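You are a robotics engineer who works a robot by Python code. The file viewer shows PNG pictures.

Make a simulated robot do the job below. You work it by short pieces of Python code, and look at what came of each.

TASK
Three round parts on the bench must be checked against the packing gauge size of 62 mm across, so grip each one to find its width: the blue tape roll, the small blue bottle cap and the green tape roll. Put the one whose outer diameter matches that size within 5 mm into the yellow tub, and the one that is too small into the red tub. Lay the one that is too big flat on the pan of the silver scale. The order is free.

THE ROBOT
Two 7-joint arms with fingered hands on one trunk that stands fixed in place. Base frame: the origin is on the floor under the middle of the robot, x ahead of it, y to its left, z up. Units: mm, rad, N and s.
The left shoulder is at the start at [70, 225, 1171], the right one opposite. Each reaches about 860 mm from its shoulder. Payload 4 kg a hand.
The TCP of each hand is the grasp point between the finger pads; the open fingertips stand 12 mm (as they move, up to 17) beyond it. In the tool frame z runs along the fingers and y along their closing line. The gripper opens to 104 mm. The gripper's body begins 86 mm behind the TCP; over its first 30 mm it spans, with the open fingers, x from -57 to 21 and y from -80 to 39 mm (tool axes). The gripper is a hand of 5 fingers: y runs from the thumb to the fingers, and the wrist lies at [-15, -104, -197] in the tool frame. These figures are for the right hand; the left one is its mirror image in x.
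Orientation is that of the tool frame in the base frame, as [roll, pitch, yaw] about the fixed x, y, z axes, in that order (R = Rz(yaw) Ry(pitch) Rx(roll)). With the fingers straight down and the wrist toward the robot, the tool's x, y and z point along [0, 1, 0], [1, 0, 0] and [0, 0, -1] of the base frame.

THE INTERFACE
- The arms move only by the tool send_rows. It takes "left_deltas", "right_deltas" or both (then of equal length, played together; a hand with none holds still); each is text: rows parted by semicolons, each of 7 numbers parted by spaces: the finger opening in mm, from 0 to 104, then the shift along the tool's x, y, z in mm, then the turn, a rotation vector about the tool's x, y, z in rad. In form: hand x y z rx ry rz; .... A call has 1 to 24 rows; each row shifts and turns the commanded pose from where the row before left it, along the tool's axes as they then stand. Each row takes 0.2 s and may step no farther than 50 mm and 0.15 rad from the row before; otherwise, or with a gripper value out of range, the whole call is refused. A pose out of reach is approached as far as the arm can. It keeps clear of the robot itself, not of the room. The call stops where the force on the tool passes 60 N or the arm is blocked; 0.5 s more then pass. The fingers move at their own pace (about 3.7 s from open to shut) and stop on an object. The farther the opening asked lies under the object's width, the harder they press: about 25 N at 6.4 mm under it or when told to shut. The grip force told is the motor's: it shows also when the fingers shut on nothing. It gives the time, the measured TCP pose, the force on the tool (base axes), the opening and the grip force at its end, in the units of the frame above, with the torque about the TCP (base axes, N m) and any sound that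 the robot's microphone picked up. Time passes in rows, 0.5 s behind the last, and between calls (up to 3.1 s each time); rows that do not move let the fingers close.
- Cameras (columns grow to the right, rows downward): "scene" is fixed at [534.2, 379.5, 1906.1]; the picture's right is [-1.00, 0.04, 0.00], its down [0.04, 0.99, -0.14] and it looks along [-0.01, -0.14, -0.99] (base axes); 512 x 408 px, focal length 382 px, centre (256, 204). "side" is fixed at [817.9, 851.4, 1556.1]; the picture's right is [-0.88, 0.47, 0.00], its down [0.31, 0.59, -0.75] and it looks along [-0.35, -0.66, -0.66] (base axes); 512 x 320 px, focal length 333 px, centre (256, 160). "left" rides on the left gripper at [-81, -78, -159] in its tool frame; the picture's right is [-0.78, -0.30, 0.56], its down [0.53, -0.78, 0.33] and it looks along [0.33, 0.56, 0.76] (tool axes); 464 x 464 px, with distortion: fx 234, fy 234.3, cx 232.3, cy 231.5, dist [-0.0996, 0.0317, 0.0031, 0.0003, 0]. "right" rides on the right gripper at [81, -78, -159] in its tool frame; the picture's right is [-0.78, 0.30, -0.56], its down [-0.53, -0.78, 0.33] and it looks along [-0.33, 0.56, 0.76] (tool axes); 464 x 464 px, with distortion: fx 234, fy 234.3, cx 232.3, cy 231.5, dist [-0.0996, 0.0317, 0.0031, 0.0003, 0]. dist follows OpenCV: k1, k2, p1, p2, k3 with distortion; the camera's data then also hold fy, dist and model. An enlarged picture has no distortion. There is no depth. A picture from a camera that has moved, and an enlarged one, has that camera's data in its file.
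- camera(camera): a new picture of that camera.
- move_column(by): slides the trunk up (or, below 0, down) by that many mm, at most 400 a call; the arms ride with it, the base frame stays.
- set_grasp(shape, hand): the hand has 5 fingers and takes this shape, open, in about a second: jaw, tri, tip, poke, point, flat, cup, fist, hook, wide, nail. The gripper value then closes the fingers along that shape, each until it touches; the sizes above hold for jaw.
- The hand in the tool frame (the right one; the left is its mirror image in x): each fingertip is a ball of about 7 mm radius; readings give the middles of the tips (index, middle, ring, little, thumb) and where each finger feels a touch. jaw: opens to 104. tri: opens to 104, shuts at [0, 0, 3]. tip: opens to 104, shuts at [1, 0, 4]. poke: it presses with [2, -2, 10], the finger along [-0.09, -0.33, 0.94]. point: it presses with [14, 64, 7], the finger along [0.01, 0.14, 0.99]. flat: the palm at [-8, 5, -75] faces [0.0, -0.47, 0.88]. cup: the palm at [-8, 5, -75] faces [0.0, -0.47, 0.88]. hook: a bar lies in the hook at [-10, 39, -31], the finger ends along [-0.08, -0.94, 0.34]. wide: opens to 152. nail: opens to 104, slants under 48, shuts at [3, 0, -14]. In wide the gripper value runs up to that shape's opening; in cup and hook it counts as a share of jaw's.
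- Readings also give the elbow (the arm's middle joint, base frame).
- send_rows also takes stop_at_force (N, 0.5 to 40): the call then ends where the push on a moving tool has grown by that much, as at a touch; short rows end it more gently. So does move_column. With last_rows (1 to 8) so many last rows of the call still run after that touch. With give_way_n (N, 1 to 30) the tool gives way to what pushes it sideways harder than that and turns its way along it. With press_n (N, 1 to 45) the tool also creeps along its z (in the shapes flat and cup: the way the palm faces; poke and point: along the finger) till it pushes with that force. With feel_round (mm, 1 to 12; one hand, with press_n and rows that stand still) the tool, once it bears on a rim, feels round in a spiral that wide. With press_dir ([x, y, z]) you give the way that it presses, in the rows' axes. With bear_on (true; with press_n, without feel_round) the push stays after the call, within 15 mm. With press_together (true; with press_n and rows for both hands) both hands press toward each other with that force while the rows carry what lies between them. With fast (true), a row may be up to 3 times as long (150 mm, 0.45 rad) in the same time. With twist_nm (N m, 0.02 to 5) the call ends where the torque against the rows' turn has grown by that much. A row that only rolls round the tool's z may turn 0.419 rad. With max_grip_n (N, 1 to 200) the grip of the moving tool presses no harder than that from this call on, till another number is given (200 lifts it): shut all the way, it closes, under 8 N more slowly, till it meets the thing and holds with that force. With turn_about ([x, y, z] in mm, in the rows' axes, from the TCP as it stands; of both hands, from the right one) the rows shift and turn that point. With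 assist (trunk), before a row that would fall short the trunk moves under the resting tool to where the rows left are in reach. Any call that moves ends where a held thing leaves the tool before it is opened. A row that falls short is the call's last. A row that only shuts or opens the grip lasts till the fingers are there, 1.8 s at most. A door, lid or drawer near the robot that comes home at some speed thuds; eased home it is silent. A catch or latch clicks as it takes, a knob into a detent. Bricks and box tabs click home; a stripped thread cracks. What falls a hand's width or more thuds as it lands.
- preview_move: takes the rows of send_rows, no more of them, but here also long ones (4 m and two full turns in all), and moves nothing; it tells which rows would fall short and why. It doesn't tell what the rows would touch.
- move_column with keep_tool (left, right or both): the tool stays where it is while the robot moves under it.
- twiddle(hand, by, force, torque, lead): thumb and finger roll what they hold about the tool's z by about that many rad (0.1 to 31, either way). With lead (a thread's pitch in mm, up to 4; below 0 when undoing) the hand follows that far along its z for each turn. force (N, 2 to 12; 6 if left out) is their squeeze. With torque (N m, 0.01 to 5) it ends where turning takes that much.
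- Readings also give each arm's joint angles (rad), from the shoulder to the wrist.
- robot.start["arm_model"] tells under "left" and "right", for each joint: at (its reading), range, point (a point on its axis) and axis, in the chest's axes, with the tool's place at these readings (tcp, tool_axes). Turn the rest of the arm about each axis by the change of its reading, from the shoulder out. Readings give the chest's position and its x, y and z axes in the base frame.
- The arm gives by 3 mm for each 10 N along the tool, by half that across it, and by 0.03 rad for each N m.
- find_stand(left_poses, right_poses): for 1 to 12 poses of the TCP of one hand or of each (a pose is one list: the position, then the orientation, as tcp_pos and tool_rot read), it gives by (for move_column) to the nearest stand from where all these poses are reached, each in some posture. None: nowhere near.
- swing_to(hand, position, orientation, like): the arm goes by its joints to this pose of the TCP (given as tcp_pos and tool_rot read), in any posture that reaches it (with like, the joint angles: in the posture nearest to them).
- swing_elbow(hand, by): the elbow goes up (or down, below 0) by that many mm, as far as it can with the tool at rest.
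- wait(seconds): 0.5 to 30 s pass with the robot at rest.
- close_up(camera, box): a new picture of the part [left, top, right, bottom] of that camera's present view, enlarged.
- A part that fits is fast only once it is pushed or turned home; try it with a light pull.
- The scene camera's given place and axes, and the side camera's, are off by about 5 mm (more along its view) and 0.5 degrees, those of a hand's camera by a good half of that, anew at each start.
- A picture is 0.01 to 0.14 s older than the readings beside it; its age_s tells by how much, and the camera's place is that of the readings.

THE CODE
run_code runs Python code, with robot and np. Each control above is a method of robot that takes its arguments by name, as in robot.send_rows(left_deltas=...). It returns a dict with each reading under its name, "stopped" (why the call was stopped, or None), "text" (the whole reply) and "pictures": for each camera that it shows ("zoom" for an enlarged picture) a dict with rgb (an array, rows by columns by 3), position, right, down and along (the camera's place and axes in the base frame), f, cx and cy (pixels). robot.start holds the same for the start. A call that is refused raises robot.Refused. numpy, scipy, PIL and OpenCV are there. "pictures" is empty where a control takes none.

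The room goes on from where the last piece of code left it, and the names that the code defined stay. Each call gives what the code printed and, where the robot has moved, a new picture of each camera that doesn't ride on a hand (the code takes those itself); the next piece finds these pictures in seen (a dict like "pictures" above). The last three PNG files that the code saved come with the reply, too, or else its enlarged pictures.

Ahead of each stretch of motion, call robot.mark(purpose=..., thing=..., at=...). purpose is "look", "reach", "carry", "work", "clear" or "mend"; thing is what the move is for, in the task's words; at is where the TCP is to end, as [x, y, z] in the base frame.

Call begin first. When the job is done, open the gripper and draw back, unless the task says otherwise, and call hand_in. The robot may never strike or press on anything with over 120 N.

Request:
begin()

```text
The code runs in /workdir/runs/start0.
time: 0.0
left_tcp_pos: [332.9, 511.0, 1141.4]
left_tool_rot: [-3.141, 0.0, 1.571]
left_force: [-0.4, 0.6, -0.2]
left_ft_torque: [0.0, 0.03, 0.03]
left_opening: 103.8
left_finger_force: 0.1
left_shape: jaw
left_fingertips: [[-5.5, 58.1, 3.1], [10.8, 58.8, 4.5], [28.3, 59.5, 0.4], [43.2, 56.7, -19.2], [-0.3, -59.1, 1.8]]
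left_joint angles: [1.145, 2.112, -0.791, 2.0, 1.934, -1.194, 0.026]
left_elbow: [-67.9, 513.9, 1249.9]
right_tcp_pos: [370.9, 32.4, 1190.6]
right_tool_rot: [-3.141, 0.001, 1.572]
right_force: [-0.2, -0.2, 0.9]
right_ft_torque: [-0.01, -0.03, -0.02]
right_opening: 103.6
right_finger_force: 0.0
right_shape: jaw
right_fingertips: [[6.3, 58.3, 3.5], [-11.4, 58.6, 4.2], [-27.7, 59.0, 0.3], [-43.3, 57.0, -19.1], [-0.2, -59.1, 1.9]]
right_joint angles: [2.122, 0.225, -1.304, 1.997, -1.553, 1.831, -1.381]
right_elbow: [344.4, -281.2, 1348.4]
trunk travel left (down, up): [-666.0, 274.0]
chest position: [0.5, 0.8, 1172.0]
chest axes: [[1.0, -0.0002, -0.0001], [0.0002, 1.0, -0.0002], [0.0001, 0.0002, 1.0]]
at 0 s; pictures: scene, side
```

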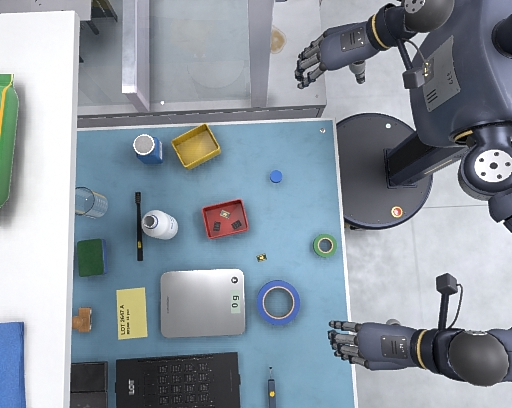

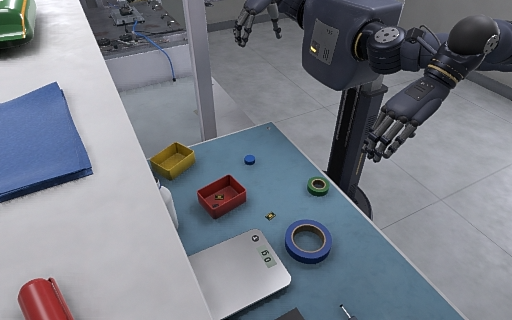

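```python
from PIL import Image
import json
print(robot.start.keys())
print(robot.start['arm_model'])
for k,v in robot.start['pictures'].items():
    print(k,{a:b for a,b in v.items() if a!='rgb'})
def save(p,name,scale=1):
    im=Image.fromarray(np.asarray(p['rgb']).astype(np.uint8))
    if scale!=1: im=im.resize((int(im.width*scale),int(im.height*scale)),Image.LANCZOS)
    im.save(name)
save(robot.start['pictures']['scene'],'scene.png',2.5)
save(robot.start['pictures']['side'],'side.png',2.5)
z=robot.close_up(camera='scene',box=[150,110,360,350])
print(z['text'], z['pictures'].keys())
p=z['pictures']['zoom']; print(p['rgb'].shape,{a:b for a,b in p.items() if a!='rgb'})
save(p,'z.png')
```

```text
dict_keys(['stopped', 'text', 'time', 'left_tcp_pos', 'left_tool_rot', 'left_force', 'left_ft_torque', 'left_opening', 'left_finger_force', 'left_shape', 'left_fingertips', 'left_joint angles', 'left_elbow', 'right_tcp_pos', 'right_tool_rot', 'right_force', 'right_ft_torque', 'right_opening', 'right_finger_force', 'right_shape', 'right_fingertips', 'right_joint angles', 'right_elbow', 'trunk travel left (down, up)', 'chest position', 'chest axes', 'pictures', 'arm_model'])
{'left': {'at': [1.14546, 2.11255, -0.78976, 2.00015, 1.93348, -1.19468, 0.02583], 'range': [[-1.15192, 2.96706], [-0.40143, 2.56563], [-2.56563, 2.56563], [0.03491, 2.51327], [-2.86234, 2.86234], [-2.00713, 2.00713], [-3.00197, 3.00197]], 'point': [[69.9, 154.8, 0.1], [69.9, 224.8, 0.1], [23.4, 309.6, 21.2], [-68.3, 514.8, 78.2], [25.8, 531.1, 111.7], [228.9, 526.1, 167.9], [262.0, 526.1, 123.9]], 'axis': [[0.0, -1.0, -0.0002], [0.4125, -0.0002, 0.911], [0.4698, -0.8567, -0.2129], [0.2565, 0.3632, -0.8957], [-0.9636, 0.0238, -0.2663], [-0.0205, -0.9997, -0.0151], [-0.6019, 0.0002, 0.7986]], 'slides': [False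, False, False, False, False, False, False], 'tcp': [333.4, 511.0, -29.4], 'tool_axes': [[-0.0002, 1.0, -0.0004], [1.0, 0.0002, 0.0001], [0.0001, -0.0004, -1.0]]}, 'right': {'at': [2.12232, 0.22585, -1.30428, 1.99701, -1.55352, 1.83137, -1.38056], 'range': [[-1.15192, 2.96706], [-0.40143, 2.56563], [-2.56563, 2.56563], [0.03491, 2.51327], [-2.86234, 2.86234], [-2.00713, 2.00713], [-3.00197, 3.00197]], 'point': [[69.9, -155.2, 0.0], [69.9, -225.2, 0.0], [152.0, -247.4, 50.6], [344.7, -280.4, 175.3], [330.3, -182.6, 197.0], [266.8, 17.4, 217.3], [299.9, 17.5, 173.4]], 'axis': [[0.0, -1.0, -0.0002], [0.524, 0.0002, -0.8517], [0.8301, -0.224, 0.5107], [-0.5558, -0.2569, 0.7906], [-0.3014, 0.9486, 0.0964], [-0.7843, -0.1891, -0.5909], [0.6016, 0.0007, -0.7988]], 'slides': [False, False, False, False, False, False, False], 'tcp': [371.2, 32.6, 20.0], 'tool_axes': [[-0.0004, 1.0, 0.0006], [1.0, 0.0004, -0.0003], [-0.0003, 0.0006, -1.0]]}}
scene {'position': array([ 534.2,  379.5, 1906.1]), 'right': array([-0.9992,  0.0404,  0.    ]), 'down': array([ 0.04  ,  0.9888, -0.144 ]), 'along': array([-0.0058, -0.1439, -0.9896]), 'f': 382.4, 'cx': 256.0, 'cy': 204.0, 'age_s': 0.044}
right {'position': array([ 292.9,  114. , 1352. ]), 'right': array([ 0.2957, -0.7766,  0.5564]), 'down': array([-0.7774, -0.5341, -0.3323]), 'along': array([ 0.5552, -0.3343, -0.7616]), 'f': 234.0, 'cx': 232.3, 'cy': 231.5, 'fy': 234.3, 'dist': array([-0.0996,  0.0317,  0.0031,  0.0003,  0.    ]), 'model': 'radial', 'age_s': 0.028}
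left {'position': array([ 256.1,  431.8, 1300.9]), 'right': array([-0.2956, -0.7771, -0.5557]), 'down': array([-0.7773,  0.5339, -0.3331]), 'along': array([ 0.5555,  0.3335, -0.7618]), 'f': 234.0, 'cx': 232.3, 'cy': 231.5, 'fy': 234.3, 'dist': array([-0.0996,  0.0317,  0.0031,  0.0003,  0.    ]), 'model': 'radial', 'age_s': 0.03}
side {'position': array([ 817.9,  851.4, 1556.1]), 'right': array([-0.8848,  0.466 ,  0.    ]), 'down': array([ 0.3084,  0.5855, -0.7497]), 'along': array([-0.3494, -0.6633, -0.6618]), 'f': 333.4, 'cx': 256.0, 'cy': 160.0, 'age_s': 0.04}
1.70 times; it has an f, cx and cy of its own dict_keys(['zoom'])
(408, 512, 3) {'position': array([ 534.2,  379.5, 1906.1]), 'right': array([-0.9992,  0.0404,  0.    ]), 'down': array([ 0.04  ,  0.9888, -0.144 ]), 'along': array([-0.0058, -0.1439, -0.9896]), 'f': 650.1, 'cx': 257.7, 'cy': 159.8, 'age_s': 0.044}
at 0 s; pictures: scene.png, side.png, z.png
```

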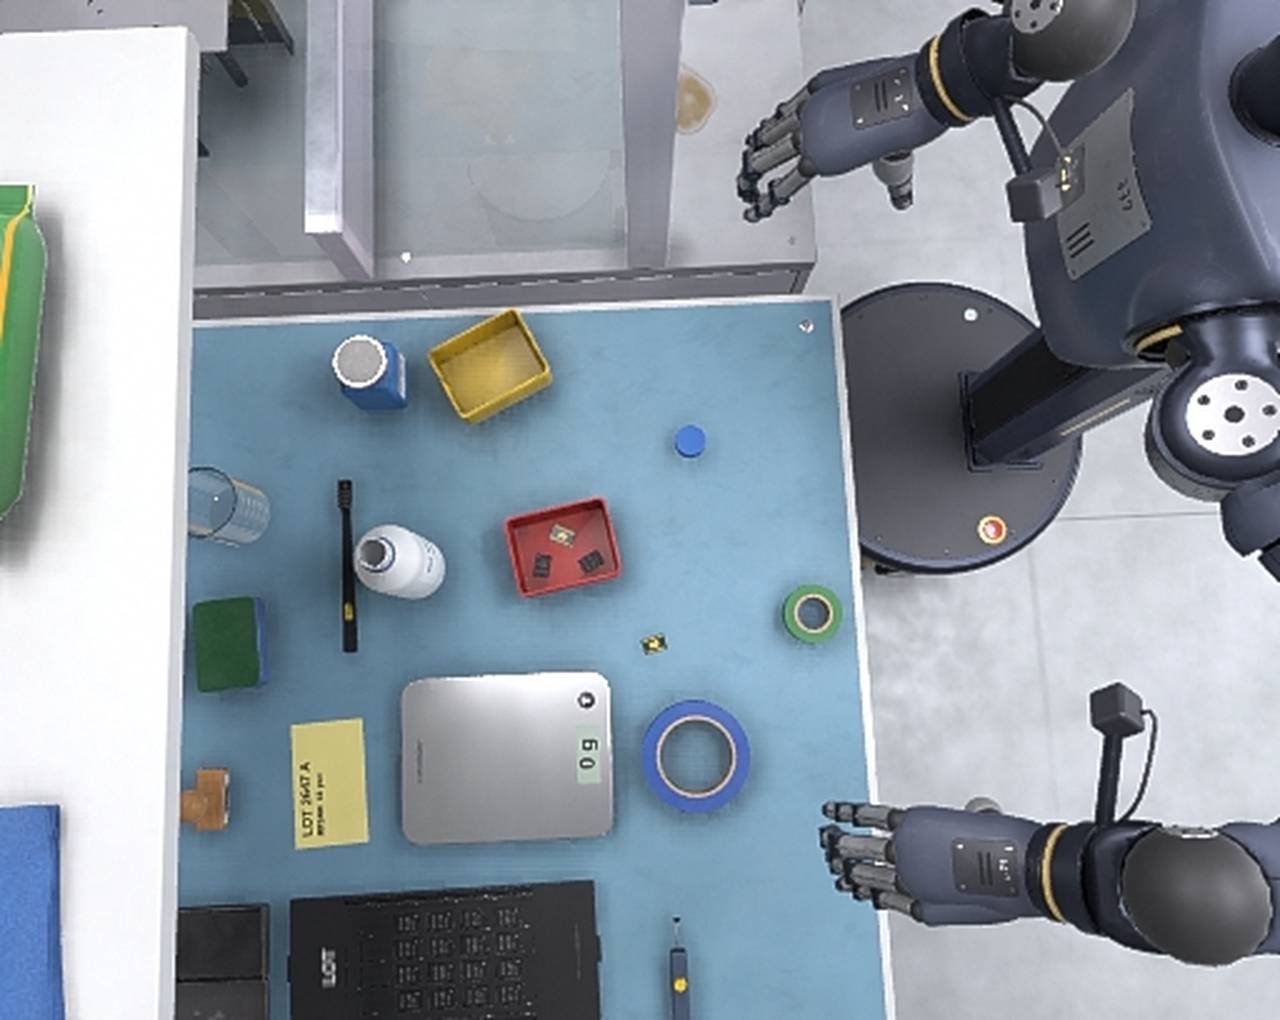

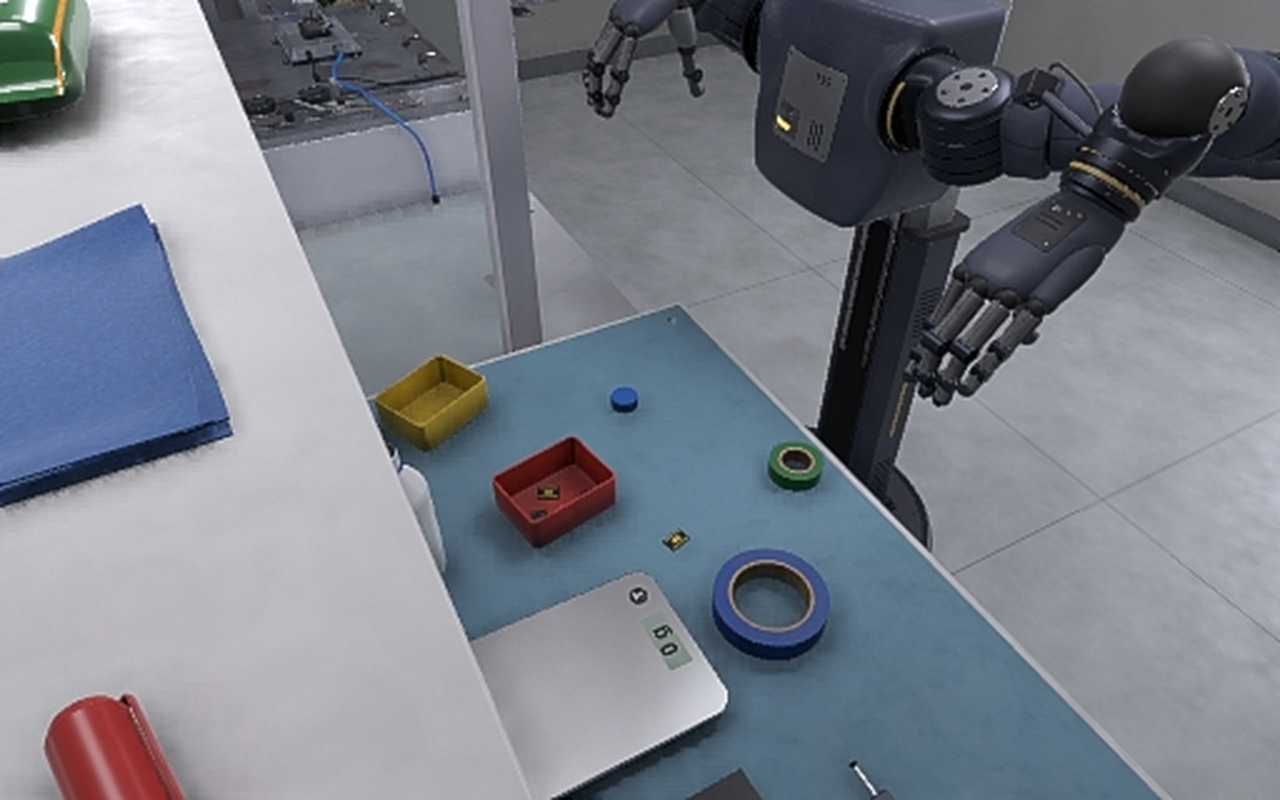

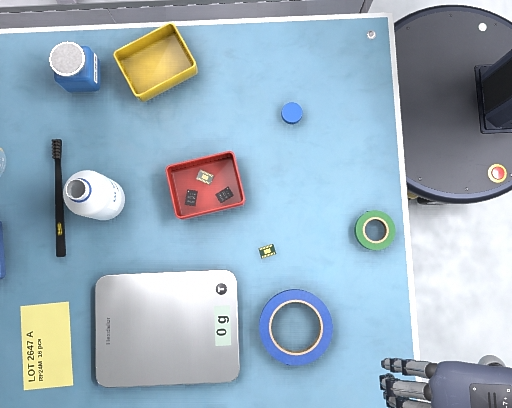

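```python
Z={}
def zoom(cam,c,half,name):
    if cam=='scene': w,h=half,half*408/512
    elif cam=='side': w,h=half,half*320/512
    else: w=h=half
    z=robot.close_up(camera=cam,box=[int(c[0]-w),int(c[1]-h),int(c[0]+w),int(c[1]+h)])
    p=z['pictures']['zoom']; Z[name]=p; return p
def montage(names,fn,scale=2):
    ims=[Image.fromarray(np.asarray(Z[n]['rgb']).astype(np.uint8)) for n in names]
    ims=[i.resize((i.width*scale,i.height*scale),Image.LANCZOS) for i in ims]
    W=sum(i.width for i in ims);H=max(i.height for i in ims)
    M=Image.new('RGB',(W,H));x=0
    for i in ims: M.paste(i,(x,0));x+=i.width
    M.save(fn)
zoom('scene',(278,302),43,'sc_blue');zoom('side',(308,241),43,'sd_blue')
zoom('scene',(325,245),43,'sc_green');zoom('side',(318,186),43,'sd_green')
zoom('scene',(276,176),43,'sc_cap');zoom('side',(250,160),43,'sd_cap')
montage(['sc_blue','sd_blue'],'a.png',1);montage(['sc_green','sd_green'],'b.png',1);montage(['sc_cap','sd_cap'],'c.png',1)
for k,p in Z.items(): print(k,p['rgb'].shape,p['f'],p['cx'],p['cy'])
```

```text
sc_blue (408, 512, 3) 2261.1 125.9 -372.5
sd_blue (320, 512, 3) 1984.9 -53.6 -319.3
sc_green (408, 512, 3) 2261.1 -152.0 -35.5
sd_green (320, 512, 3) 1984.9 -113.1 8.2
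sc_cap (408, 512, 3) 2261.1 137.7 372.5
sd_cap (320, 512, 3) 1984.9 291.7 163.0
at 0 s; pictures: a.png, b.png, c.png
```

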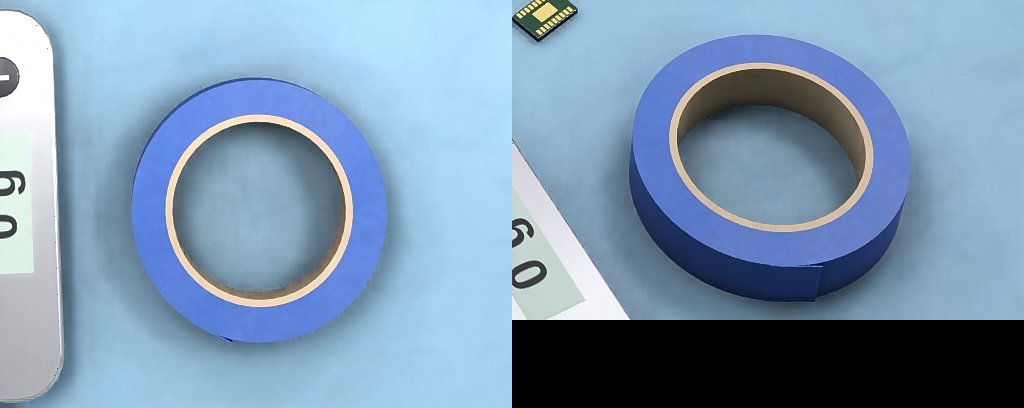

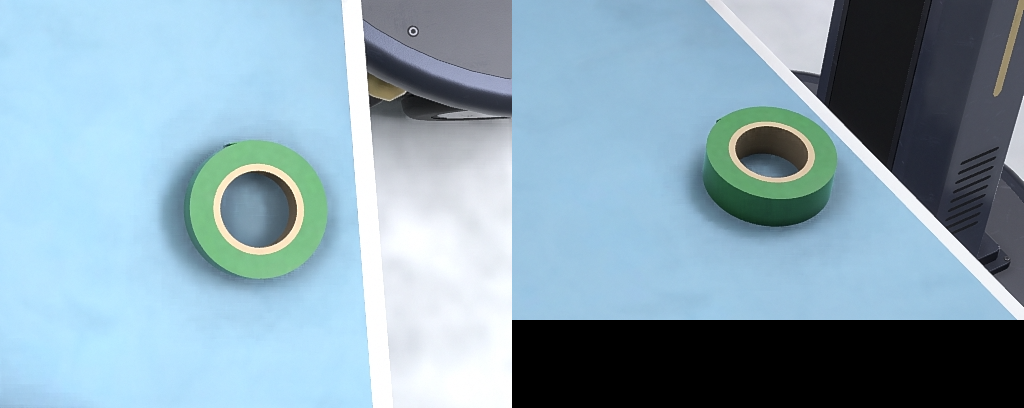

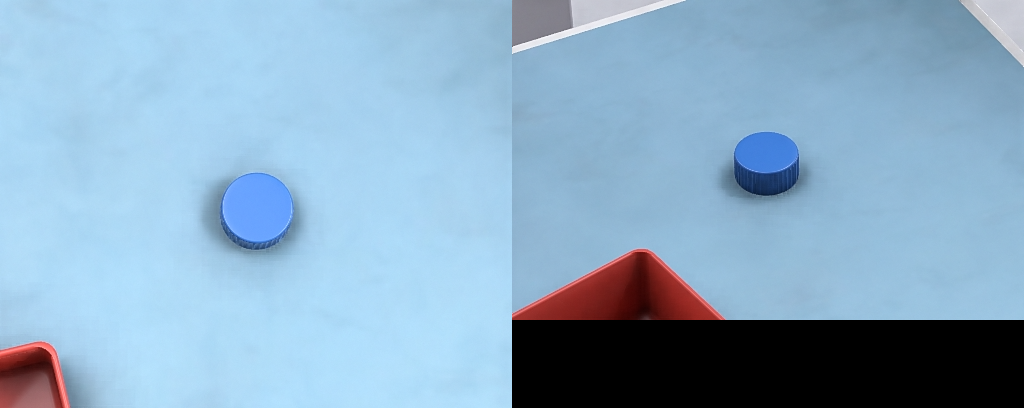

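```python
import cv2
def ray(p,u,v):
    if 'dist' in p and p.get('dist') is not None:
        K=np.array([[p['f'],0,p['cx']],[0,p.get('fy',p['f']),p['cy']],[0,0,1]])
        x,y=cv2.undistortPoints(np.array([[[u,v]]],float),K,np.array(p['dist'],float))[0,0]
    else: x,y=(u-p['cx'])/p['f'],(v-p['cy'])/p['f']
    d=np.array(p['along'])+x*np.array(p['right'])+y*np.array(p['down'])
    return np.array(p['position'],float),d/np.linalg.norm(d)
def tri(*obs):
    A=np.zeros((3,3));b=np.zeros(3);rs=[ray(*o) for o in obs]
    for o,d in rs:
        M=np.eye(3)-np.outer(d,d);A+=M;b+=M@o
    X=np.linalg.solve(A,b)
    return X.round(1),[round(float(np.linalg.norm(np.cross(X-o,d))),1) for o,d in rs]
def onz(p,u,v,z):
    o,d=ray(p,u,v);return (o+d*(z-o[2])/d[2]).round(1)
def proj(p,X):
    d=np.array(X,float)-p['position'];x=d@p['right']/(d@p['along']);y=d@p['down']/(d@p['along'])
    if p.get('dist') is not None:
        k1,k2,p1,p2,k3=p['dist'];r=x*x+y*y;s=1+k1*r+k2*r*r
        x,y=x*s+2*p1*x*y+p2*(r+2*x*x),y*s+p1*(r+2*y*y)+2*p2*x*y
    return np.array([p['cx']+p['f']*x,p['cy']+p.get('fy',p['f'])*y])
for n,a,b,l,r in [('blue',(259.5,211),(259.5,147),132,387),('green',(259,209),(259.5,151.5),190,328),('cap',(257.5,207),(254.5,152),222,293)]:
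    X,e=tri((Z['sc_'+n],*a),(Z['sd_'+n],*b));print(n,X,e,np.linalg.norm(onz(Z['sc_'+n],l,a[1],X[2])-onz(Z['sc_'+n],r,a[1],X[2])))
zoom('scene',(196,147),43,'sc_y');zoom('side',(172,160),43,'sd_y')
zoom('scene',(225,219),43,'sc_r');zoom('side',(222,196),43,'sd_r')
zoom('scene',(203,303),55,'sc_s');zoom('side',(238,272),75,'sd_s')
montage(['sc_y','sd_y'],'a.png',1);montage(['sc_r','sd_r'],'b.png',1);montage(['sc_s','sd_s'],'c.png',1)
```

```text
blue [482.3 490.9 885.6] [2.7, 2.7] 112.09036533083474
green [349.1 347.8 878.8] [2.4, 2.4] 62.35014033665042
cap [470.5 153.4 875.6] [1.4, 1.4] 33.02968361943541
at 0 s; pictures: a.png, b.png, c.png
```

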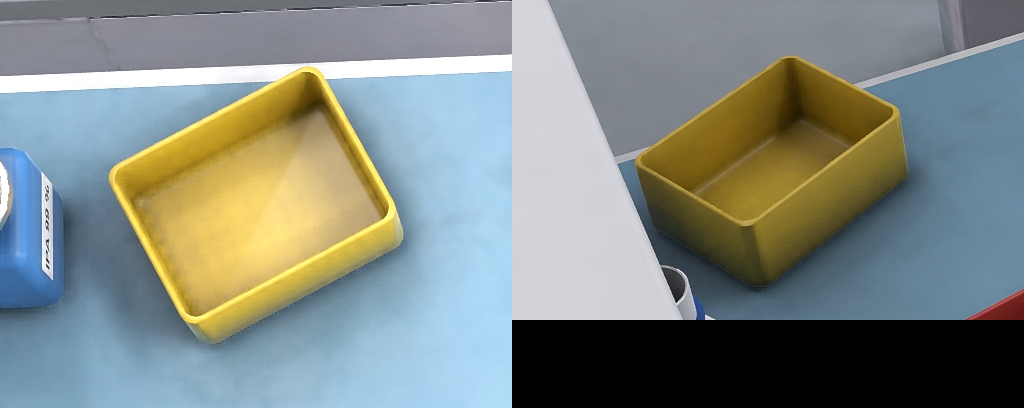

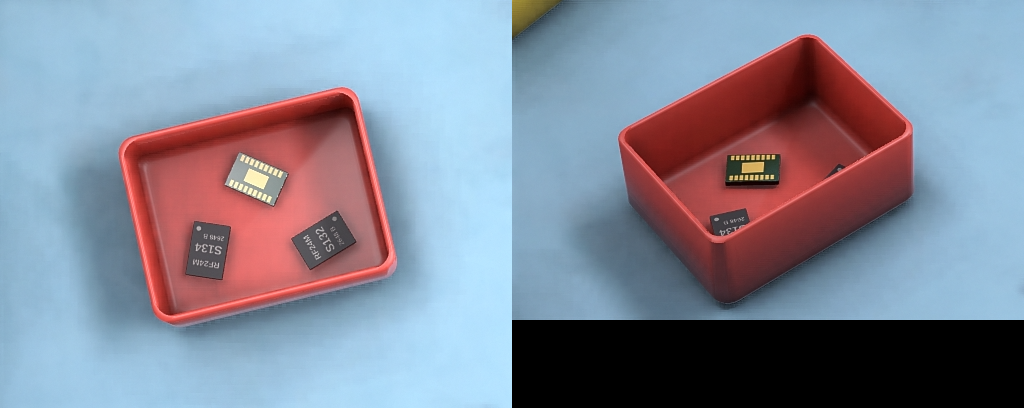

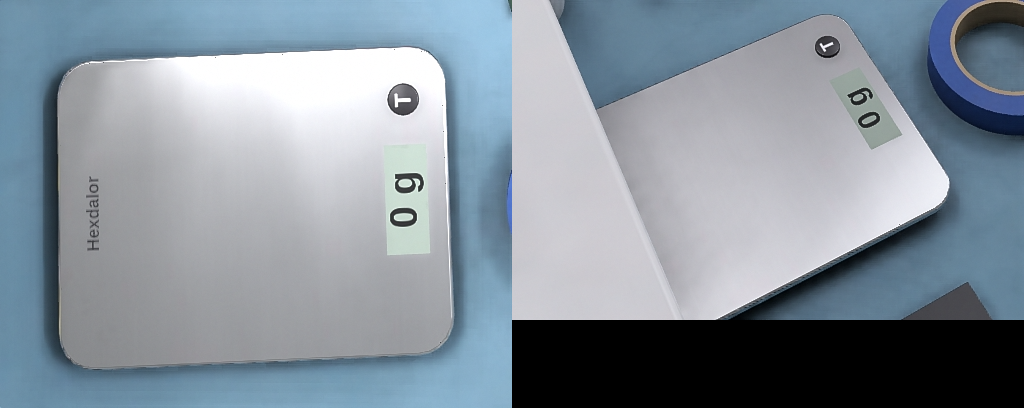

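```python
S=robot.start['pictures']
print('yellow')
for a,b in [((311,69),(278,57)),((394,212),(387,108)),((193,321),(236,224)),((112,173),(125,160))]:
    print(tri((Z['sc_y'],*a),(Z['sd_y'],*b)))
print('ybottom',tri((Z['sc_y'],209,343),(Z['sd_y'],247,289)))
print('red')
for a,b in [((351,90),(296,36)),((394,270),(399,128)),((163,321),(206,241)),((122,143),(108,135))]:
    print(tri((Z['sc_r'],*a),(Z['sd_r'],*b)))
print('chip in red',tri((Z['sc_r'],256,179),(Z['sd_r'],240,167)))
print('scale T',tri((Z['sc_s'],403,99),(Z['sd_s'],315,47)))
print('scale disp',tri((Z['sc_s'],384,145),(Z['sd_s'],318,80)),tri((Z['sc_s'],430,253),(Z['sd_s'],391,136)))
for uv in [(58,62),(444,45),(455,352),(60,370)]: print(onz(Z['sc_s'],*uv,880))
print('screw',tri((S['scene'],807/2.5,326/2.5),(S['side'],671/2.5,320/2.5)))
print('corner',tri((S['scene'],838/2.5,296/2.5),(S['side'],680/2.5,305/2.5)))
print('chip',tri((S['scene'],654/2.5,644/2.5),(S['side'],676/2.5,540/2.5)))
print('post foot',tri((S['scene'],667/2.5,266/2.5),(S['side'],543/2.5,345/2.5)))
save(S['left'],'a.png',2);save(S['right'],'b.png',2)
zoom('scene',(200,70),140,'sc_m');zoom('side',(160,80),128,'sd_m');montage(['sc_m','sd_m'],'c.png',2)
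```

```text
yellow
(array([657.8,   7. , 905.2]), [0.2, 0.2])
(array([621.7,  77.2, 907.9]), [0.8, 0.8])
(array([714.4, 124. , 906.3]), [1.1, 1.1])
(array([750. ,  53.3, 906.7]), [0.6, 0.6])
ybottom (array([715.7, 123.4, 862.4]), [1.9, 1.9])
red
(array([569.1, 218.5, 904.2]), [1.9, 1.9])
(array([553.8, 299.9, 909.8]), [3.1, 3.1])
(array([655.4, 318.7, 908.2]), [2.1, 2.1])
(array([671.2, 239.1, 906.3]), [1.1, 1.1])
chip in red (array([615.3, 252.9, 869.9]), [1.7, 1.7])
scale T (array([594.7, 428.9, 881.8]), [2.3, 2.3])
scale disp (array([605.9, 454. , 882.3]), [2.0, 2.0]) (array([582.4, 513.9, 880.8]), [2.4, 2.4])
[787.9 401.6 880. ]
[568.5 400.9 880. ]
[568.4 569.1 880. ]
[787.5 569.9 880. ]
screw (array([330.6,  23. , 859.7]), [1.1, 1.1])
corner (array([291.5, -16. , 848.6]), [2.6, 2.6])
chip (array([520.8, 373.5, 863.6]), [2.2, 2.2])
post foot (array([485.7, -80.9, 799.7]), [3.2, 3.2])
Traceback (most recent call last):
  File "code4", line 19, in <module>
    zoom('scene',(200,70),140,'sc_m');zoom('side',(160,80),128,'sd_m');montage(['sc_m','sd_m'],'c.png',2)
    ~~~~^^^^^^^^^^^^^^^^^^^^^^^^^^^^^
  File "code2", line 7, in zoom
    z=robot.close_up(camera=cam,box=[int(c[0]-w),int(c[1]-h),int(c[0]+w),int(c[1]+h)])
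Refused: -41 is not a number from 0 to 408
at 0 s; pictures: a.png, b.png
```

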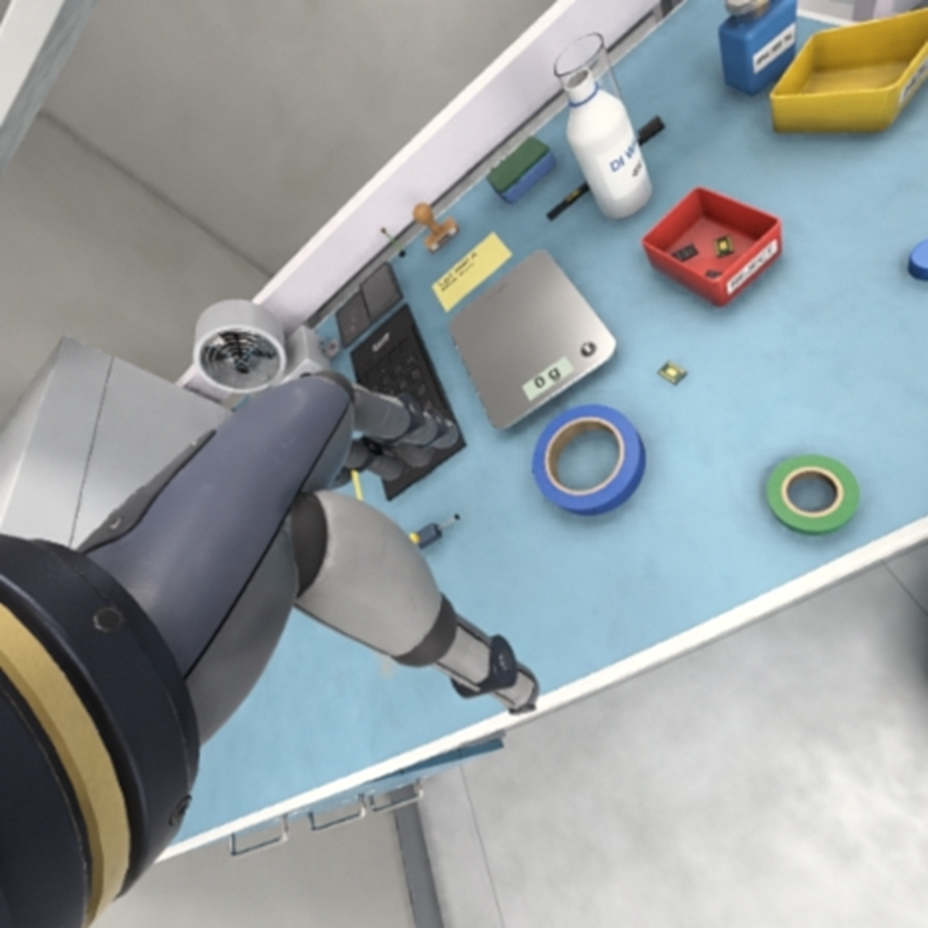

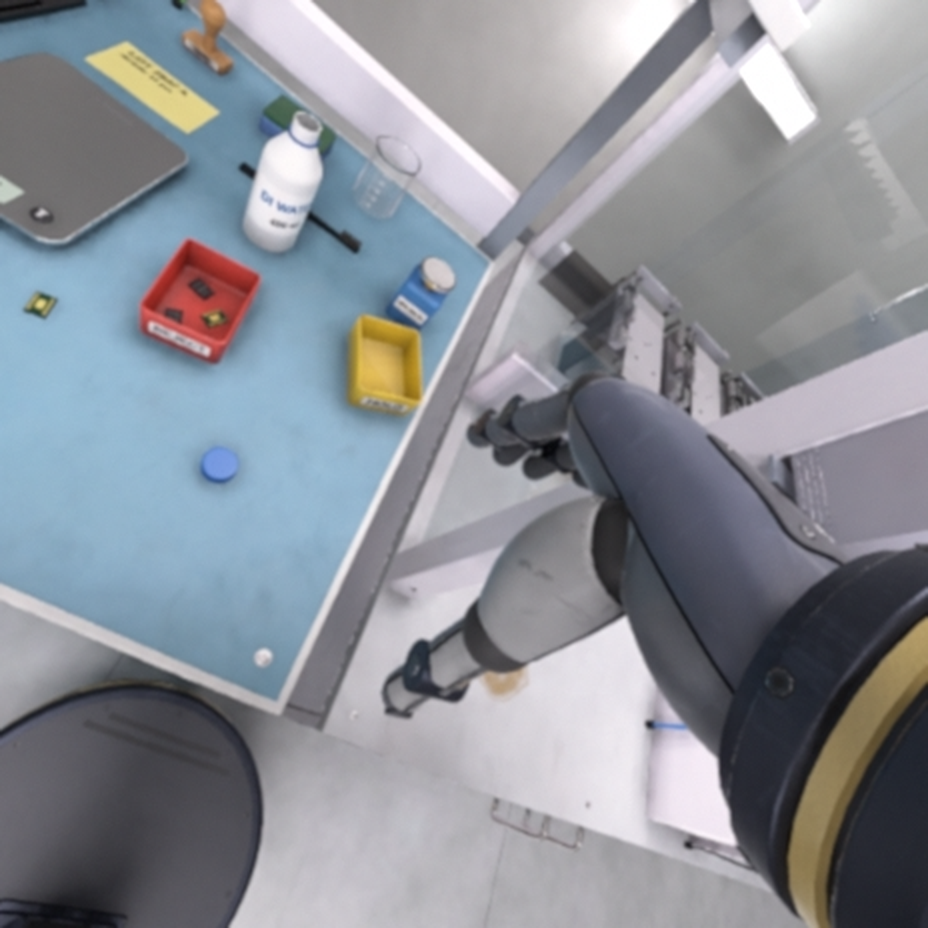

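```python
def zoom(cam,c,half,name):
    W,H={'scene':(512,408),'side':(512,320)}.get(cam,(464,464))
    w,h=half,half*H/W
    cx=min(max(c[0],w),W-w);cy=min(max(c[1],h),H-h)
    z=robot.close_up(camera=cam,box=[int(cx-w),int(cy-h),int(cx+w),int(cy+h)])
    p=z['pictures']['zoom']; Z[name]=p; return p
zoom('left',(294,229),40,'l_blue');zoom('left',(406,246),40,'l_green');zoom('left',(280,180),45,'l_s');zoom('left',(355,130),45,'l_r')
zoom('right',(110,232),40,'r_cap');zoom('right',(193,182),40,'r_y');zoom('right',(100,150),40,'r_r');zoom('right',(30,130),40,'r_s')
montage(['l_blue','l_green','l_s'],'a.png',1);montage(['r_cap','r_y','r_r'],'b.png',1);montage(['l_r','r_s'],'c.png',1)
print({a:b for a,b in Z['l_blue'].items() if a!='rgb'},Z['l_blue']['rgb'].shape)
```

```text
{'position': array([ 256.1,  431.8, 1300.9]), 'right': array([-0.2956, -0.7771, -0.5557]), 'down': array([-0.7773,  0.5339, -0.3331]), 'along': array([ 0.5555,  0.3335, -0.7618]), 'f': 1319.1, 'cx': -122.5, 'cy': 247.5, 'age_s': 0.03} (464, 464, 3)
at 0 s; pictures: a.png, b.png, c.png
```

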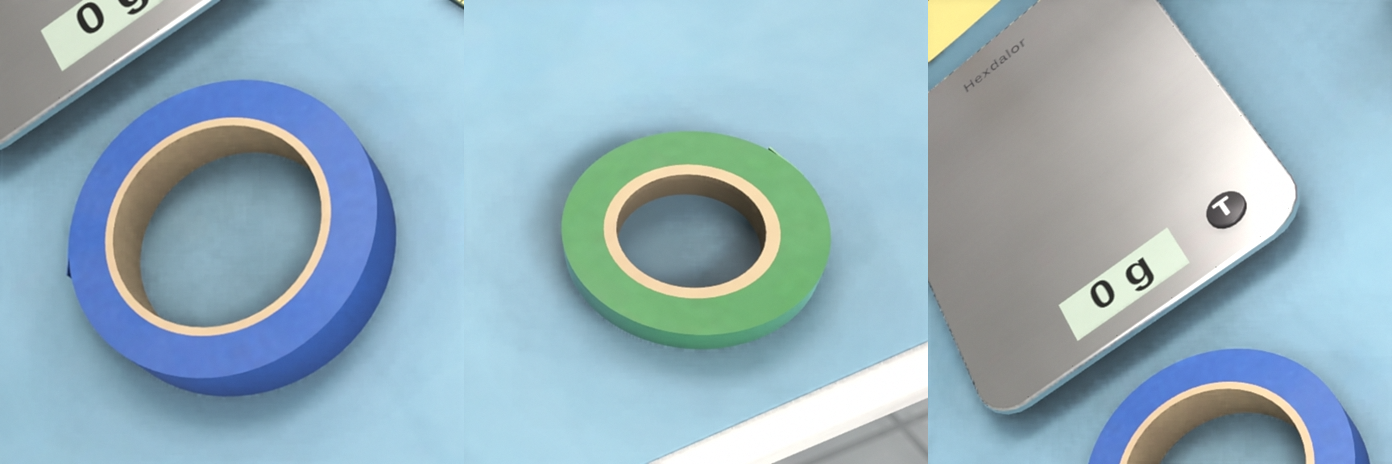

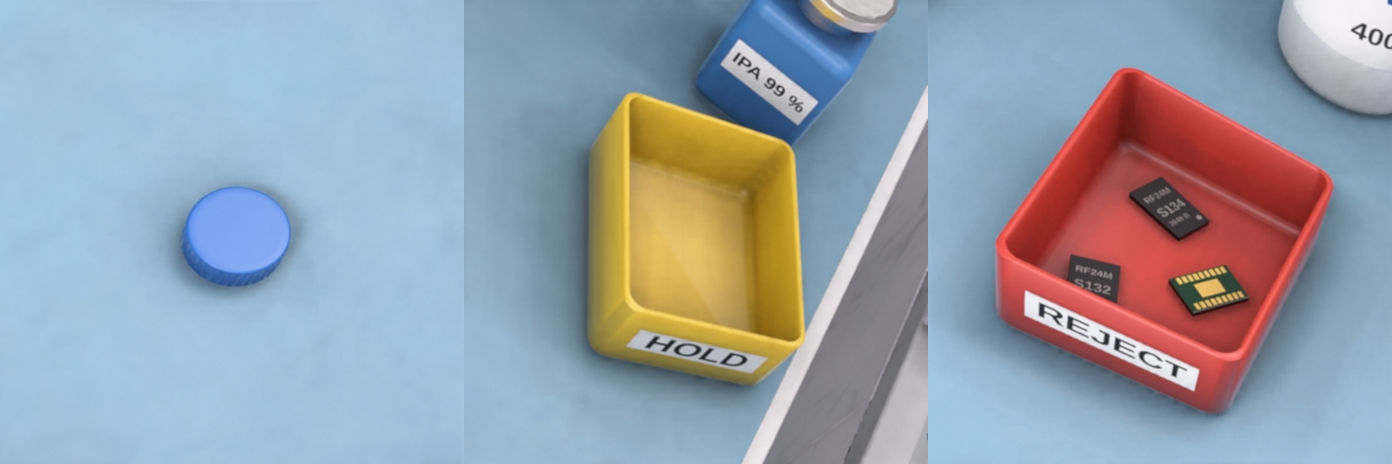

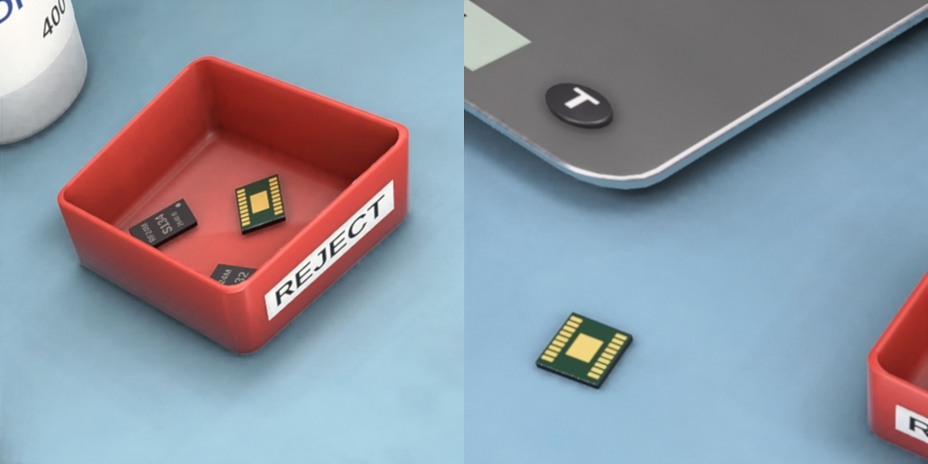

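```python
from scipy.optimize import least_squares
from scipy.spatial.transform import Rotation as Rot, Slerp
Z['sc_0']=S['scene'];Z['sd_0']=S['side'];Z['l_0']=S['left'];Z['r_0']=S['right']
OBS={
'blue':[('sc_blue',259.5,211),('sd_blue',259.5,145.5),('l_blue',217,222)],
'green':[('sc_green',259,209),('sd_green',259.5,151.5),('l_green',227,230)],
'cap':[('sc_cap',257.5,207),('sd_cap',254.5,152),('r_cap',238.5,230)],
'T':[('sc_s',403,99),('sd_s',315,46.5),('l_s',297,208),('r_s',116,103)],
'chipr':[('sc_r',256,179),('sd_r',240,167),('l_r',260,202),('r_r',282,288)],
'chip':[('sc_0',654/2.5,644/2.5),('sd_blue',33,13),('r_s',120,347),('l_0',336,186)],
'r1':[('sc_r',351,90),('sd_r',296,36),('l_r',405,128),('r_r',309,358)],
'r2':[('sc_r',392,272),('sd_r',399,128),('l_r',235,290),('r_r',72,243)],
'r3':[('sc_r',163,321),('sd_r',206,241),('l_r',61,197),('r_r',197,70)],
'r4':[('sc_r',123,143),('sd_r',108,135),('l_r',207,58),('r_r',403,180)],
'y1':[('sc_y',311,69),('sd_y',278,57),('r_y',335,341)],
'y2':[('sc_y',392,212),('sd_y',385,108),('r_y',167,305)],
'y3':[('sc_y',193,321),('sd_y',236,224),('r_y',167,95)],
'y4':[('sc_y',112,173),('sd_y',125,160),('r_y',326,144)],
'screw':[('sc_0',807/2.5,326/2.5),('sd_0',671/2.5,320/2.5),('r_0',131.5,328.5)],
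'd1':[('sc_s',384,145),('sd_s',318,80),('l_s',242,228)],
'd2':[('sc_s',430,253),('sd_s',391,136),('l_s',149,340)],
}
cams=['sc','sd','l','r'];names=list(OBS)
def corr(p,c):
    R=Rot.from_rotvec(c[3:]).as_matrix();q=dict(p)
    q['position']=np.array(p['position'])+c[:3]
    for k in('right','down','along'): q[k]=R@np.array(p[k])
    return q
def res(x):
    C=x[:24].reshape(4,6);P=x[24:].reshape(-1,3);r=[]
    for i in range(4):
        s=1 if i<2 else .55
        r+=list(C[i,:3]/(4*s))+list(C[i,3:]/(0.007*s))
    for n,X in zip(names,P):
        for k,u,v in OBS[n]:
            p=corr(Z[k],C[cams.index(k.split('_')[0])])
            r+=list((proj(p,X)-[u,v])/(0.6 if k.endswith('_0') else 2))
    return np.array(r)
x0=np.r_[np.zeros(24),np.concatenate([tri(*[(Z[k],u,v) for k,u,v in OBS[n]])[0] for n in names])]
sol=least_squares(res,x0,x_scale=np.r_[np.tile([1,1,1,.001,.001,.001],4),np.ones(len(x0)-24)])
C=sol.x[:24].reshape(4,6);P=dict(zip(names,sol.x[24:].reshape(-1,3)))
print(C.round(4),sol.cost)
for n in names: print(n,P[n].round(1))
ZC=lambda k:corr(Z[k],C[cams.index(k.split('_')[0])])
print('bottle top',tri((ZC('sc_0'),376/2.5,551/2.5),(ZC('l_0'),289,39),(ZC('r_0'),154,61)))
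print('ipa top',tri((ZC('sc_0'),360/2.5,360/2.5),(ZC('r_0'),219,136)))
print('post foot',tri((ZC('sc_0'),667/2.5,266/2.5),(ZC('r_0'),195,290)))
print('shelf corner ray',[onz(ZC('sc_0'),188/2.5,27/2.5,z) for z in (1300,1350,1400,1450)],[onz(ZC('sd_0'),350/2.5,350/2.5,z) for z in (1300,1350,1400,1450)])
zoom('scene',(200,70),140,'sc_m');zoom('side',(160,80),128,'sd_m');montage(['sc_m','sd_m'],'c.png',2)
```

```text
[[ 1.6246e+00 -3.0511e+00 -3.0083e+00 -4.0000e-04 -2.9000e-03 -3.5000e-03]
 [ 9.7300e-02  2.8313e+00  9.4340e-01 -9.0000e-04 -2.4000e-03  1.3000e-03]
 [-1.3147e+00 -2.0940e-01  1.3778e+00 -2.1000e-03 -5.0000e-04  4.0000e-04]
 [ 7.9380e-01  2.7590e-01 -7.5320e-01  3.0000e-04  7.0000e-04 -1.2000e-03]] 19.024121392764673
blue [485.2 488.7 883.4]
green [352.1 346.7 877. ]
cap [472.8 151.5 873.4]
T [597.4 427.2 879. ]
chipr [617.9 249.9 865.6]
chip [523.1 372.3 861.9]
r1 [572.5 216.5 903.5]
r2 [556.7 296.  904.9]
r3 [657.8 315.  903.2]
r4 [673.5 235.8 902.4]
y1 [660.4   3.8 903.4]
y2 [624.7  73.3 904.1]
y3 [717.4 120.  903.6]
y4 [752.9  49.7 904.6]
screw [333.1  21.5 858.1]
d1 [608.5 451.6 877. ]
d2 [585.4 512.3 877.7]
bottle top (array([ 777.1,  277.7, 1028.9]), [1.5, 1.3, 0.3])
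ipa top (array([811.8,  72.1, 957.2]), [1.4, 1.4])
post foot (array([485.3, -95.1, 774.1]), [2.8, 2.8])
shelf corner ray [array([ 830.2,  -61.4, 1300. ]), array([ 805.8,  -25.1, 1350. ]), array([ 781.4,   11.2, 1400. ]), array([ 757. ,   47.5, 1450. ])] [array([ 794.,  495., 1300.]), array([ 798.7,  564.9, 1350. ]), array([ 803.4,  634.7, 1400. ]), array([ 808. ,  704.6, 1450. ])]
at 0 s; pictures: none, as the robot has not moved
```

View /workdir/runs/start0/c.png

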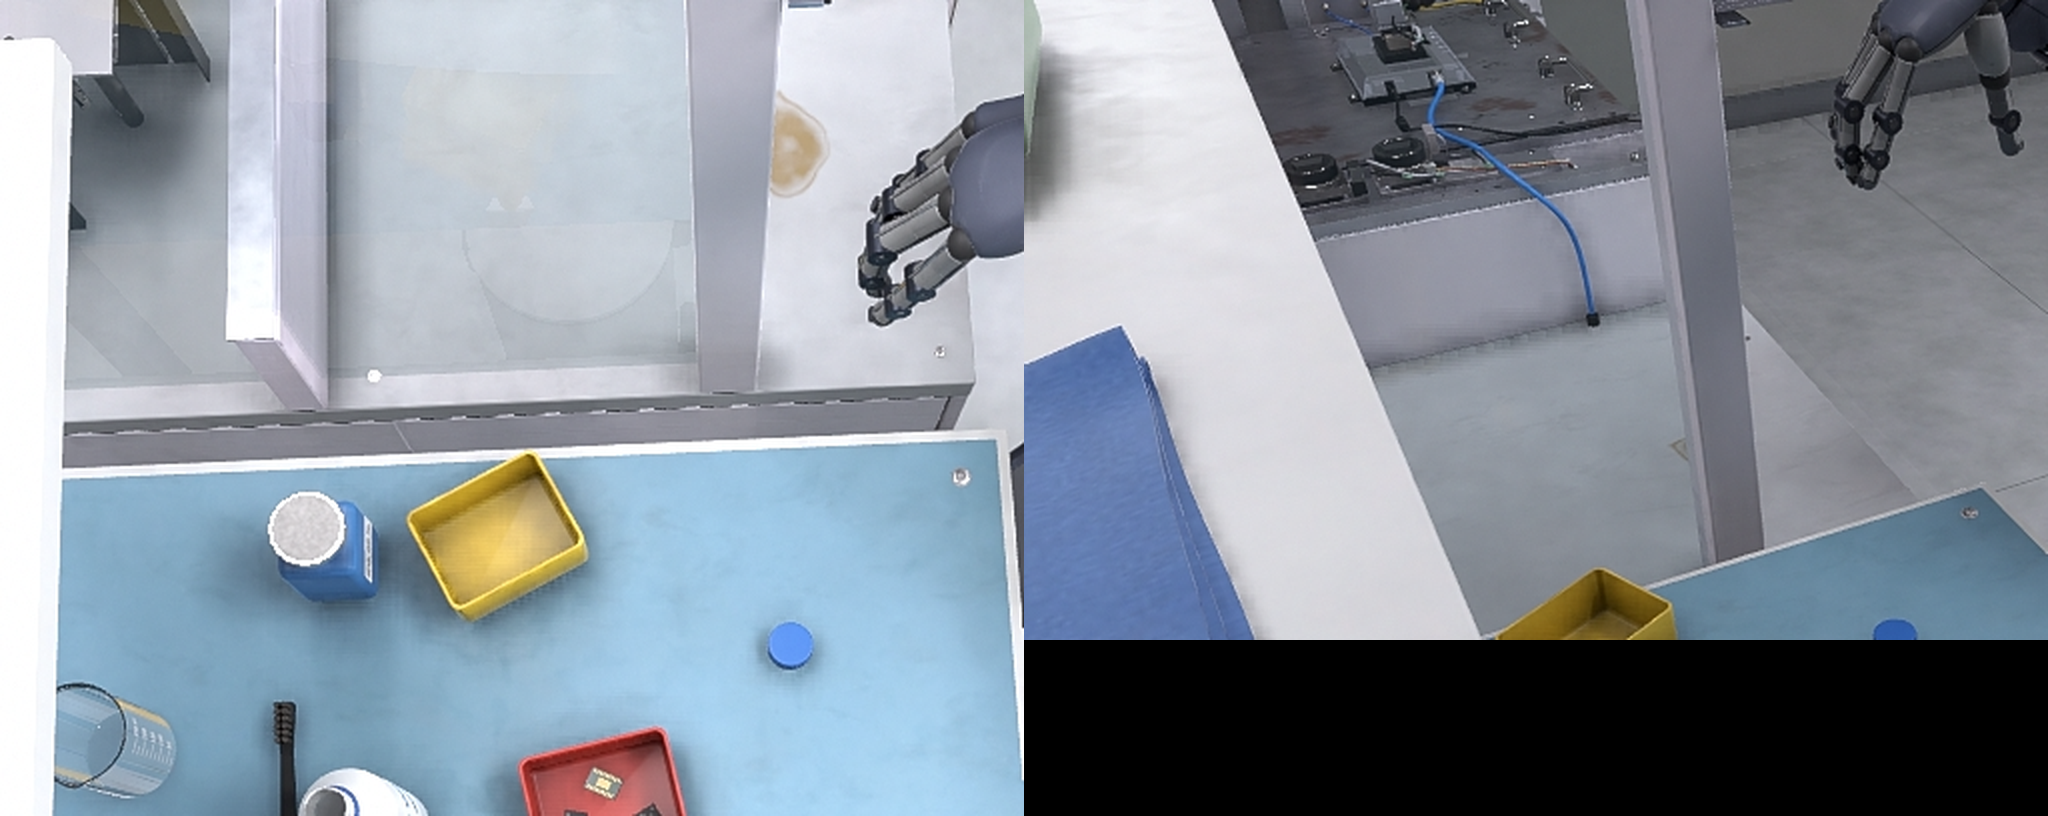

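```python
ST=dict(robot.start)
def upd(r):
    ST.update({k:v for k,v in r.items() if k!='pictures'});return r
def cur(): return np.array(ST['left_tcp_pos'],float),Rot.from_euler('xyz',ST['left_tool_rot'])
def ori(h,pitch=0,roll=0):
    return Rot.from_euler('xyz',[np.pi,0,np.pi/2+np.radians(h)])*Rot.from_rotvec([np.radians(pitch),0,0])*Rot.from_rotvec([0,np.radians(roll),0])
def rows_from(ps,Rs,gs,p0,R0):
    out=[]
    for p,R,g in zip(ps,Rs,gs):
        d=R0.inv().apply(p-p0);w=(R0.inv()*R).as_rotvec()
        out.append('%.1f %.2f %.2f %.2f %.4f %.4f %.4f'%(g,*d,*w));p0,R0=p,R
    return '; '.join(out)
def plan(wps,R1,g,step=40,start=None,blend=35,rspan=(0,1),n=None):
    p0,R0=start or cur()
    W=[p0]+[np.array(w,float) for w in wps];pts=[W[0]]
    for a,b,c in zip(W,W[1:],W[2:]):
        la,lc=np.linalg.norm(a-b),np.linalg.norm(c-b)
        A=b+(a-b)/la*min(blend,la*.5);Cc=b+(c-b)/lc*min(blend,lc*.5)
        pts+=[(1-t)**2*A+2*t*(1-t)*b+t*t*Cc for t in np.linspace(0,1,12)]
    pts=np.array(pts+[W[-1]]);s=np.r_[0,np.cumsum(np.linalg.norm(np.diff(pts,axis=0),axis=1))]
    ang=(R0.inv()*R1).magnitude()/(rspan[1]-rspan[0])
    n=n or min(24,int(np.ceil(max(s[-1]/step,ang/0.13)))+2)
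    v=np.minimum(1,np.minimum(np.arange(1,n+1),np.arange(n,0,-1))/3);u=np.cumsum(v)/v.sum()
    ps=np.array([np.interp(u*s[-1],s,pts[:,i]) for i in range(3)]).T
    sl=Slerp([0,1],Rot.concatenate([R0,R1]));Rs=[sl(float(np.clip((t-rspan[0])/(rspan[1]-rspan[0]),0,1))) for t in u]
    gs=[g(t) if callable(g) else g for t in u]
    return rows_from(ps,Rs,gs,p0,R0)
def show(r):
    print('\n'.join(l for l in r['text'].split('\n') if not l.startswith(('right_','chest axes','trunk'))))
def go(rows,**k):
    r=upd(robot.send_rows(left_deltas=rows,**k));show(r);return r
pose=lambda p,R:list(map(float,p))+list(map(float,R.as_euler('xyz')))
T=[([485,489,868],ori(20)),([690,483,888],ori(15)),([352,347,873],ori(0)),([689,62,876],ori(26)),([473,151,872],ori(0)),([615,266,880],ori(11))]
print(robot.find_stand(left_poses=[pose(*t) for t in T])['text'])
for p,R in T:
    print(p,robot.preview_move(left_deltas=plan([p],R,104))['text'])
# tub inner size
q=ZC('sc_y')
print([onz(q,*uv,904) for uv in [(152,242),(156,240),(349,141),(354,139),(210,116),(212,121),(292,266),(294,270)]])
print('glass side',[onz(ZC('sc_m'),u/2,v/2,z) for z in (775,800) for u,v in [(700,392),(756,390),(300,408),(500,370)]])
```

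```text
by: 0.0
[485, 489, 868] every row is in reach
left fingertips at the last pose, as now bent (base frame): [[543.0, 503.0, 865.0], [538.0, 520.0, 864.0], [533.0, 536.0, 868.0], [525.0, 549.0, 887.0], [431.0, 469.0, 866.0]]
[690, 483, 888] every row is in reach
left fingertips at the last pose, as now bent (base frame): [[748.0, 492.0, 886.0], [745.0, 509.0, 885.0], [742.0, 526.0, 889.0], [735.0, 539.0, 908.0], [634.0, 468.0, 887.0]]
[352, 347, 873] every row is in reach
left fingertips at the last pose, as now bent (base frame): [[411.0, 341.0, 871.0], [412.0, 358.0, 870.0], [413.0, 375.0, 874.0], [410.0, 390.0, 893.0], [294.0, 347.0, 872.0]]
[689, 62, 876] every row is in reach
left fingertips at the last pose, as now bent (base frame): [[744.0, 82.0, 873.0], [738.0, 97.0, 872.0], [731.0, 113.0, 876.0], [722.0, 125.0, 895.0], [637.0, 36.0, 874.0]]
[473, 151, 872] every row is in reach
left fingertips at the last pose, as now bent (base frame): [[532.0, 145.0, 870.0], [533.0, 162.0, 869.0], [534.0, 179.0, 873.0], [531.0, 194.0, 892.0], [415.0, 151.0, 871.0]]
[615, 266, 880] every row is in reach
left fingertips at the last pose, as now bent (base frame): [[674.0, 271.0, 877.0], [672.0, 288.0, 876.0], [669.0, 305.0, 880.0], [664.0, 319.0, 899.0], [558.0, 255.0, 878.0]]
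[array([735.1,  82.5, 904. ]), array([733.2,  81.7, 904. ]), array([644.1,  38.8, 904. ]), array([641.8,  38. , 904. ]), array([707.6,  24. , 904. ]), array([706.7,  26.5, 904. ]), array([671.6,  96.6, 904. ]), array([670.7,  98.6, 904. ])]
glass side [array([532.8, -91.2, 775. ]), array([485.3, -90.9, 775. ]), array([871.4, -92.3, 775. ]), array([ 701.6, -118.5,  775. ]), array([532.8, -80.9, 800. ]), array([486.5, -80.5, 800. ]), array([863.9, -81.9, 800. ]), array([ 697.9, -107.5,  800. ])]
at 0 s; pictures: scene, side
```

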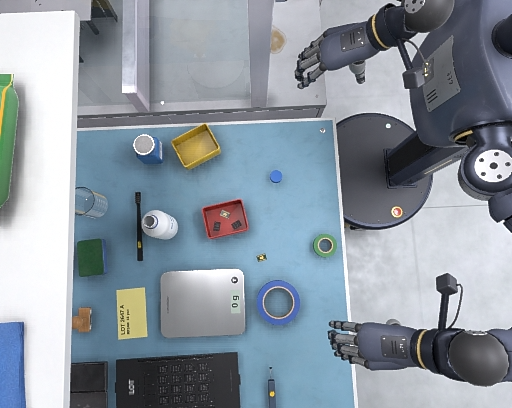

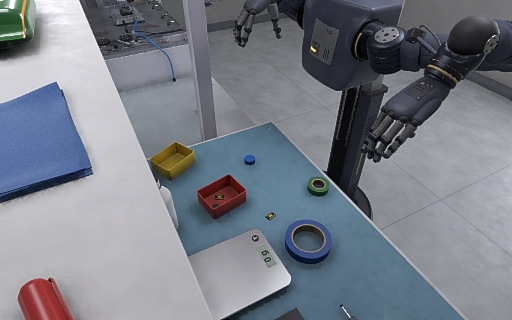

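```python
Rb=ori(20);gb=P['blue']-Rb.apply([4,0,0])
robot.mark(purpose='reach',thing='blue tape roll',at=[float(gb[0]),float(gb[1]),870])
show(upd(robot.set_grasp(shape='wide',hand='left')))
r=go(plan([[gb[0]-10,gb[1],975],[gb[0],gb[1],908]],Rb,134))
pl=robot.camera(camera='left')['pictures']['left'];save(pl,'a.png',2)
zoom('side',(310,225),60,'t1');zoom('scene',(285,300),50,'t2');montage(['t1','t2'],'b.png',2)
```

```text
time: 0.9
left_tcp_pos: [332.7, 511.1, 1141.5]
left_tool_rot: [-3.141, 0.0, 1.571]
left_force: [-0.3, 0.3, 0.1]
left_ft_torque: [-0.03, 0.0, -0.01]
left_opening: 150.3
left_finger_force: 0.1
left_shape: wide
left_fingertips: [[-6.1, 81.3, -13.3], [11.6, 81.7, -12.1], [28.4, 79.1, -12.6], [44.4, 74.3, -34.0], [0.2, -82.6, -14.1]]
left_joint angles: [1.145, 2.112, -0.789, 2.0, 1.934, -1.194, 0.026]
left_elbow: [-67.9, 513.9, 1249.9]
chest position: [0.5, 0.8, 1172.0]
time: 3.5
left_tcp_pos: [487.8, 485.5, 907.4]
left_tool_rot: [3.139, -0.002, 1.92]
left_force: [-0.6, -0.5, 0.2]
left_ft_torque: [0.0, -0.02, 0.02]
left_opening: 134.5
left_finger_force: 0.0
left_shape: wide
left_fingertips: [[-5.9, 74.6, -6.6], [10.7, 74.7, -5.7], [27.9, 75.3, -8.9], [44.5, 71.0, -29.5], [0.9, -74.8, -6.8]]
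left_joint angles: [0.738, 1.552, -0.939, 1.916, 0.974, -0.937, 0.93]
left_elbow: [98.2, 556.8, 1162.5]
left joints allow a turn about the tool's z of: [3.316, -2.443]
chest position: [0.5, 0.8, 1172.0]
at 3 s; pictures: scene, side, a.png
```

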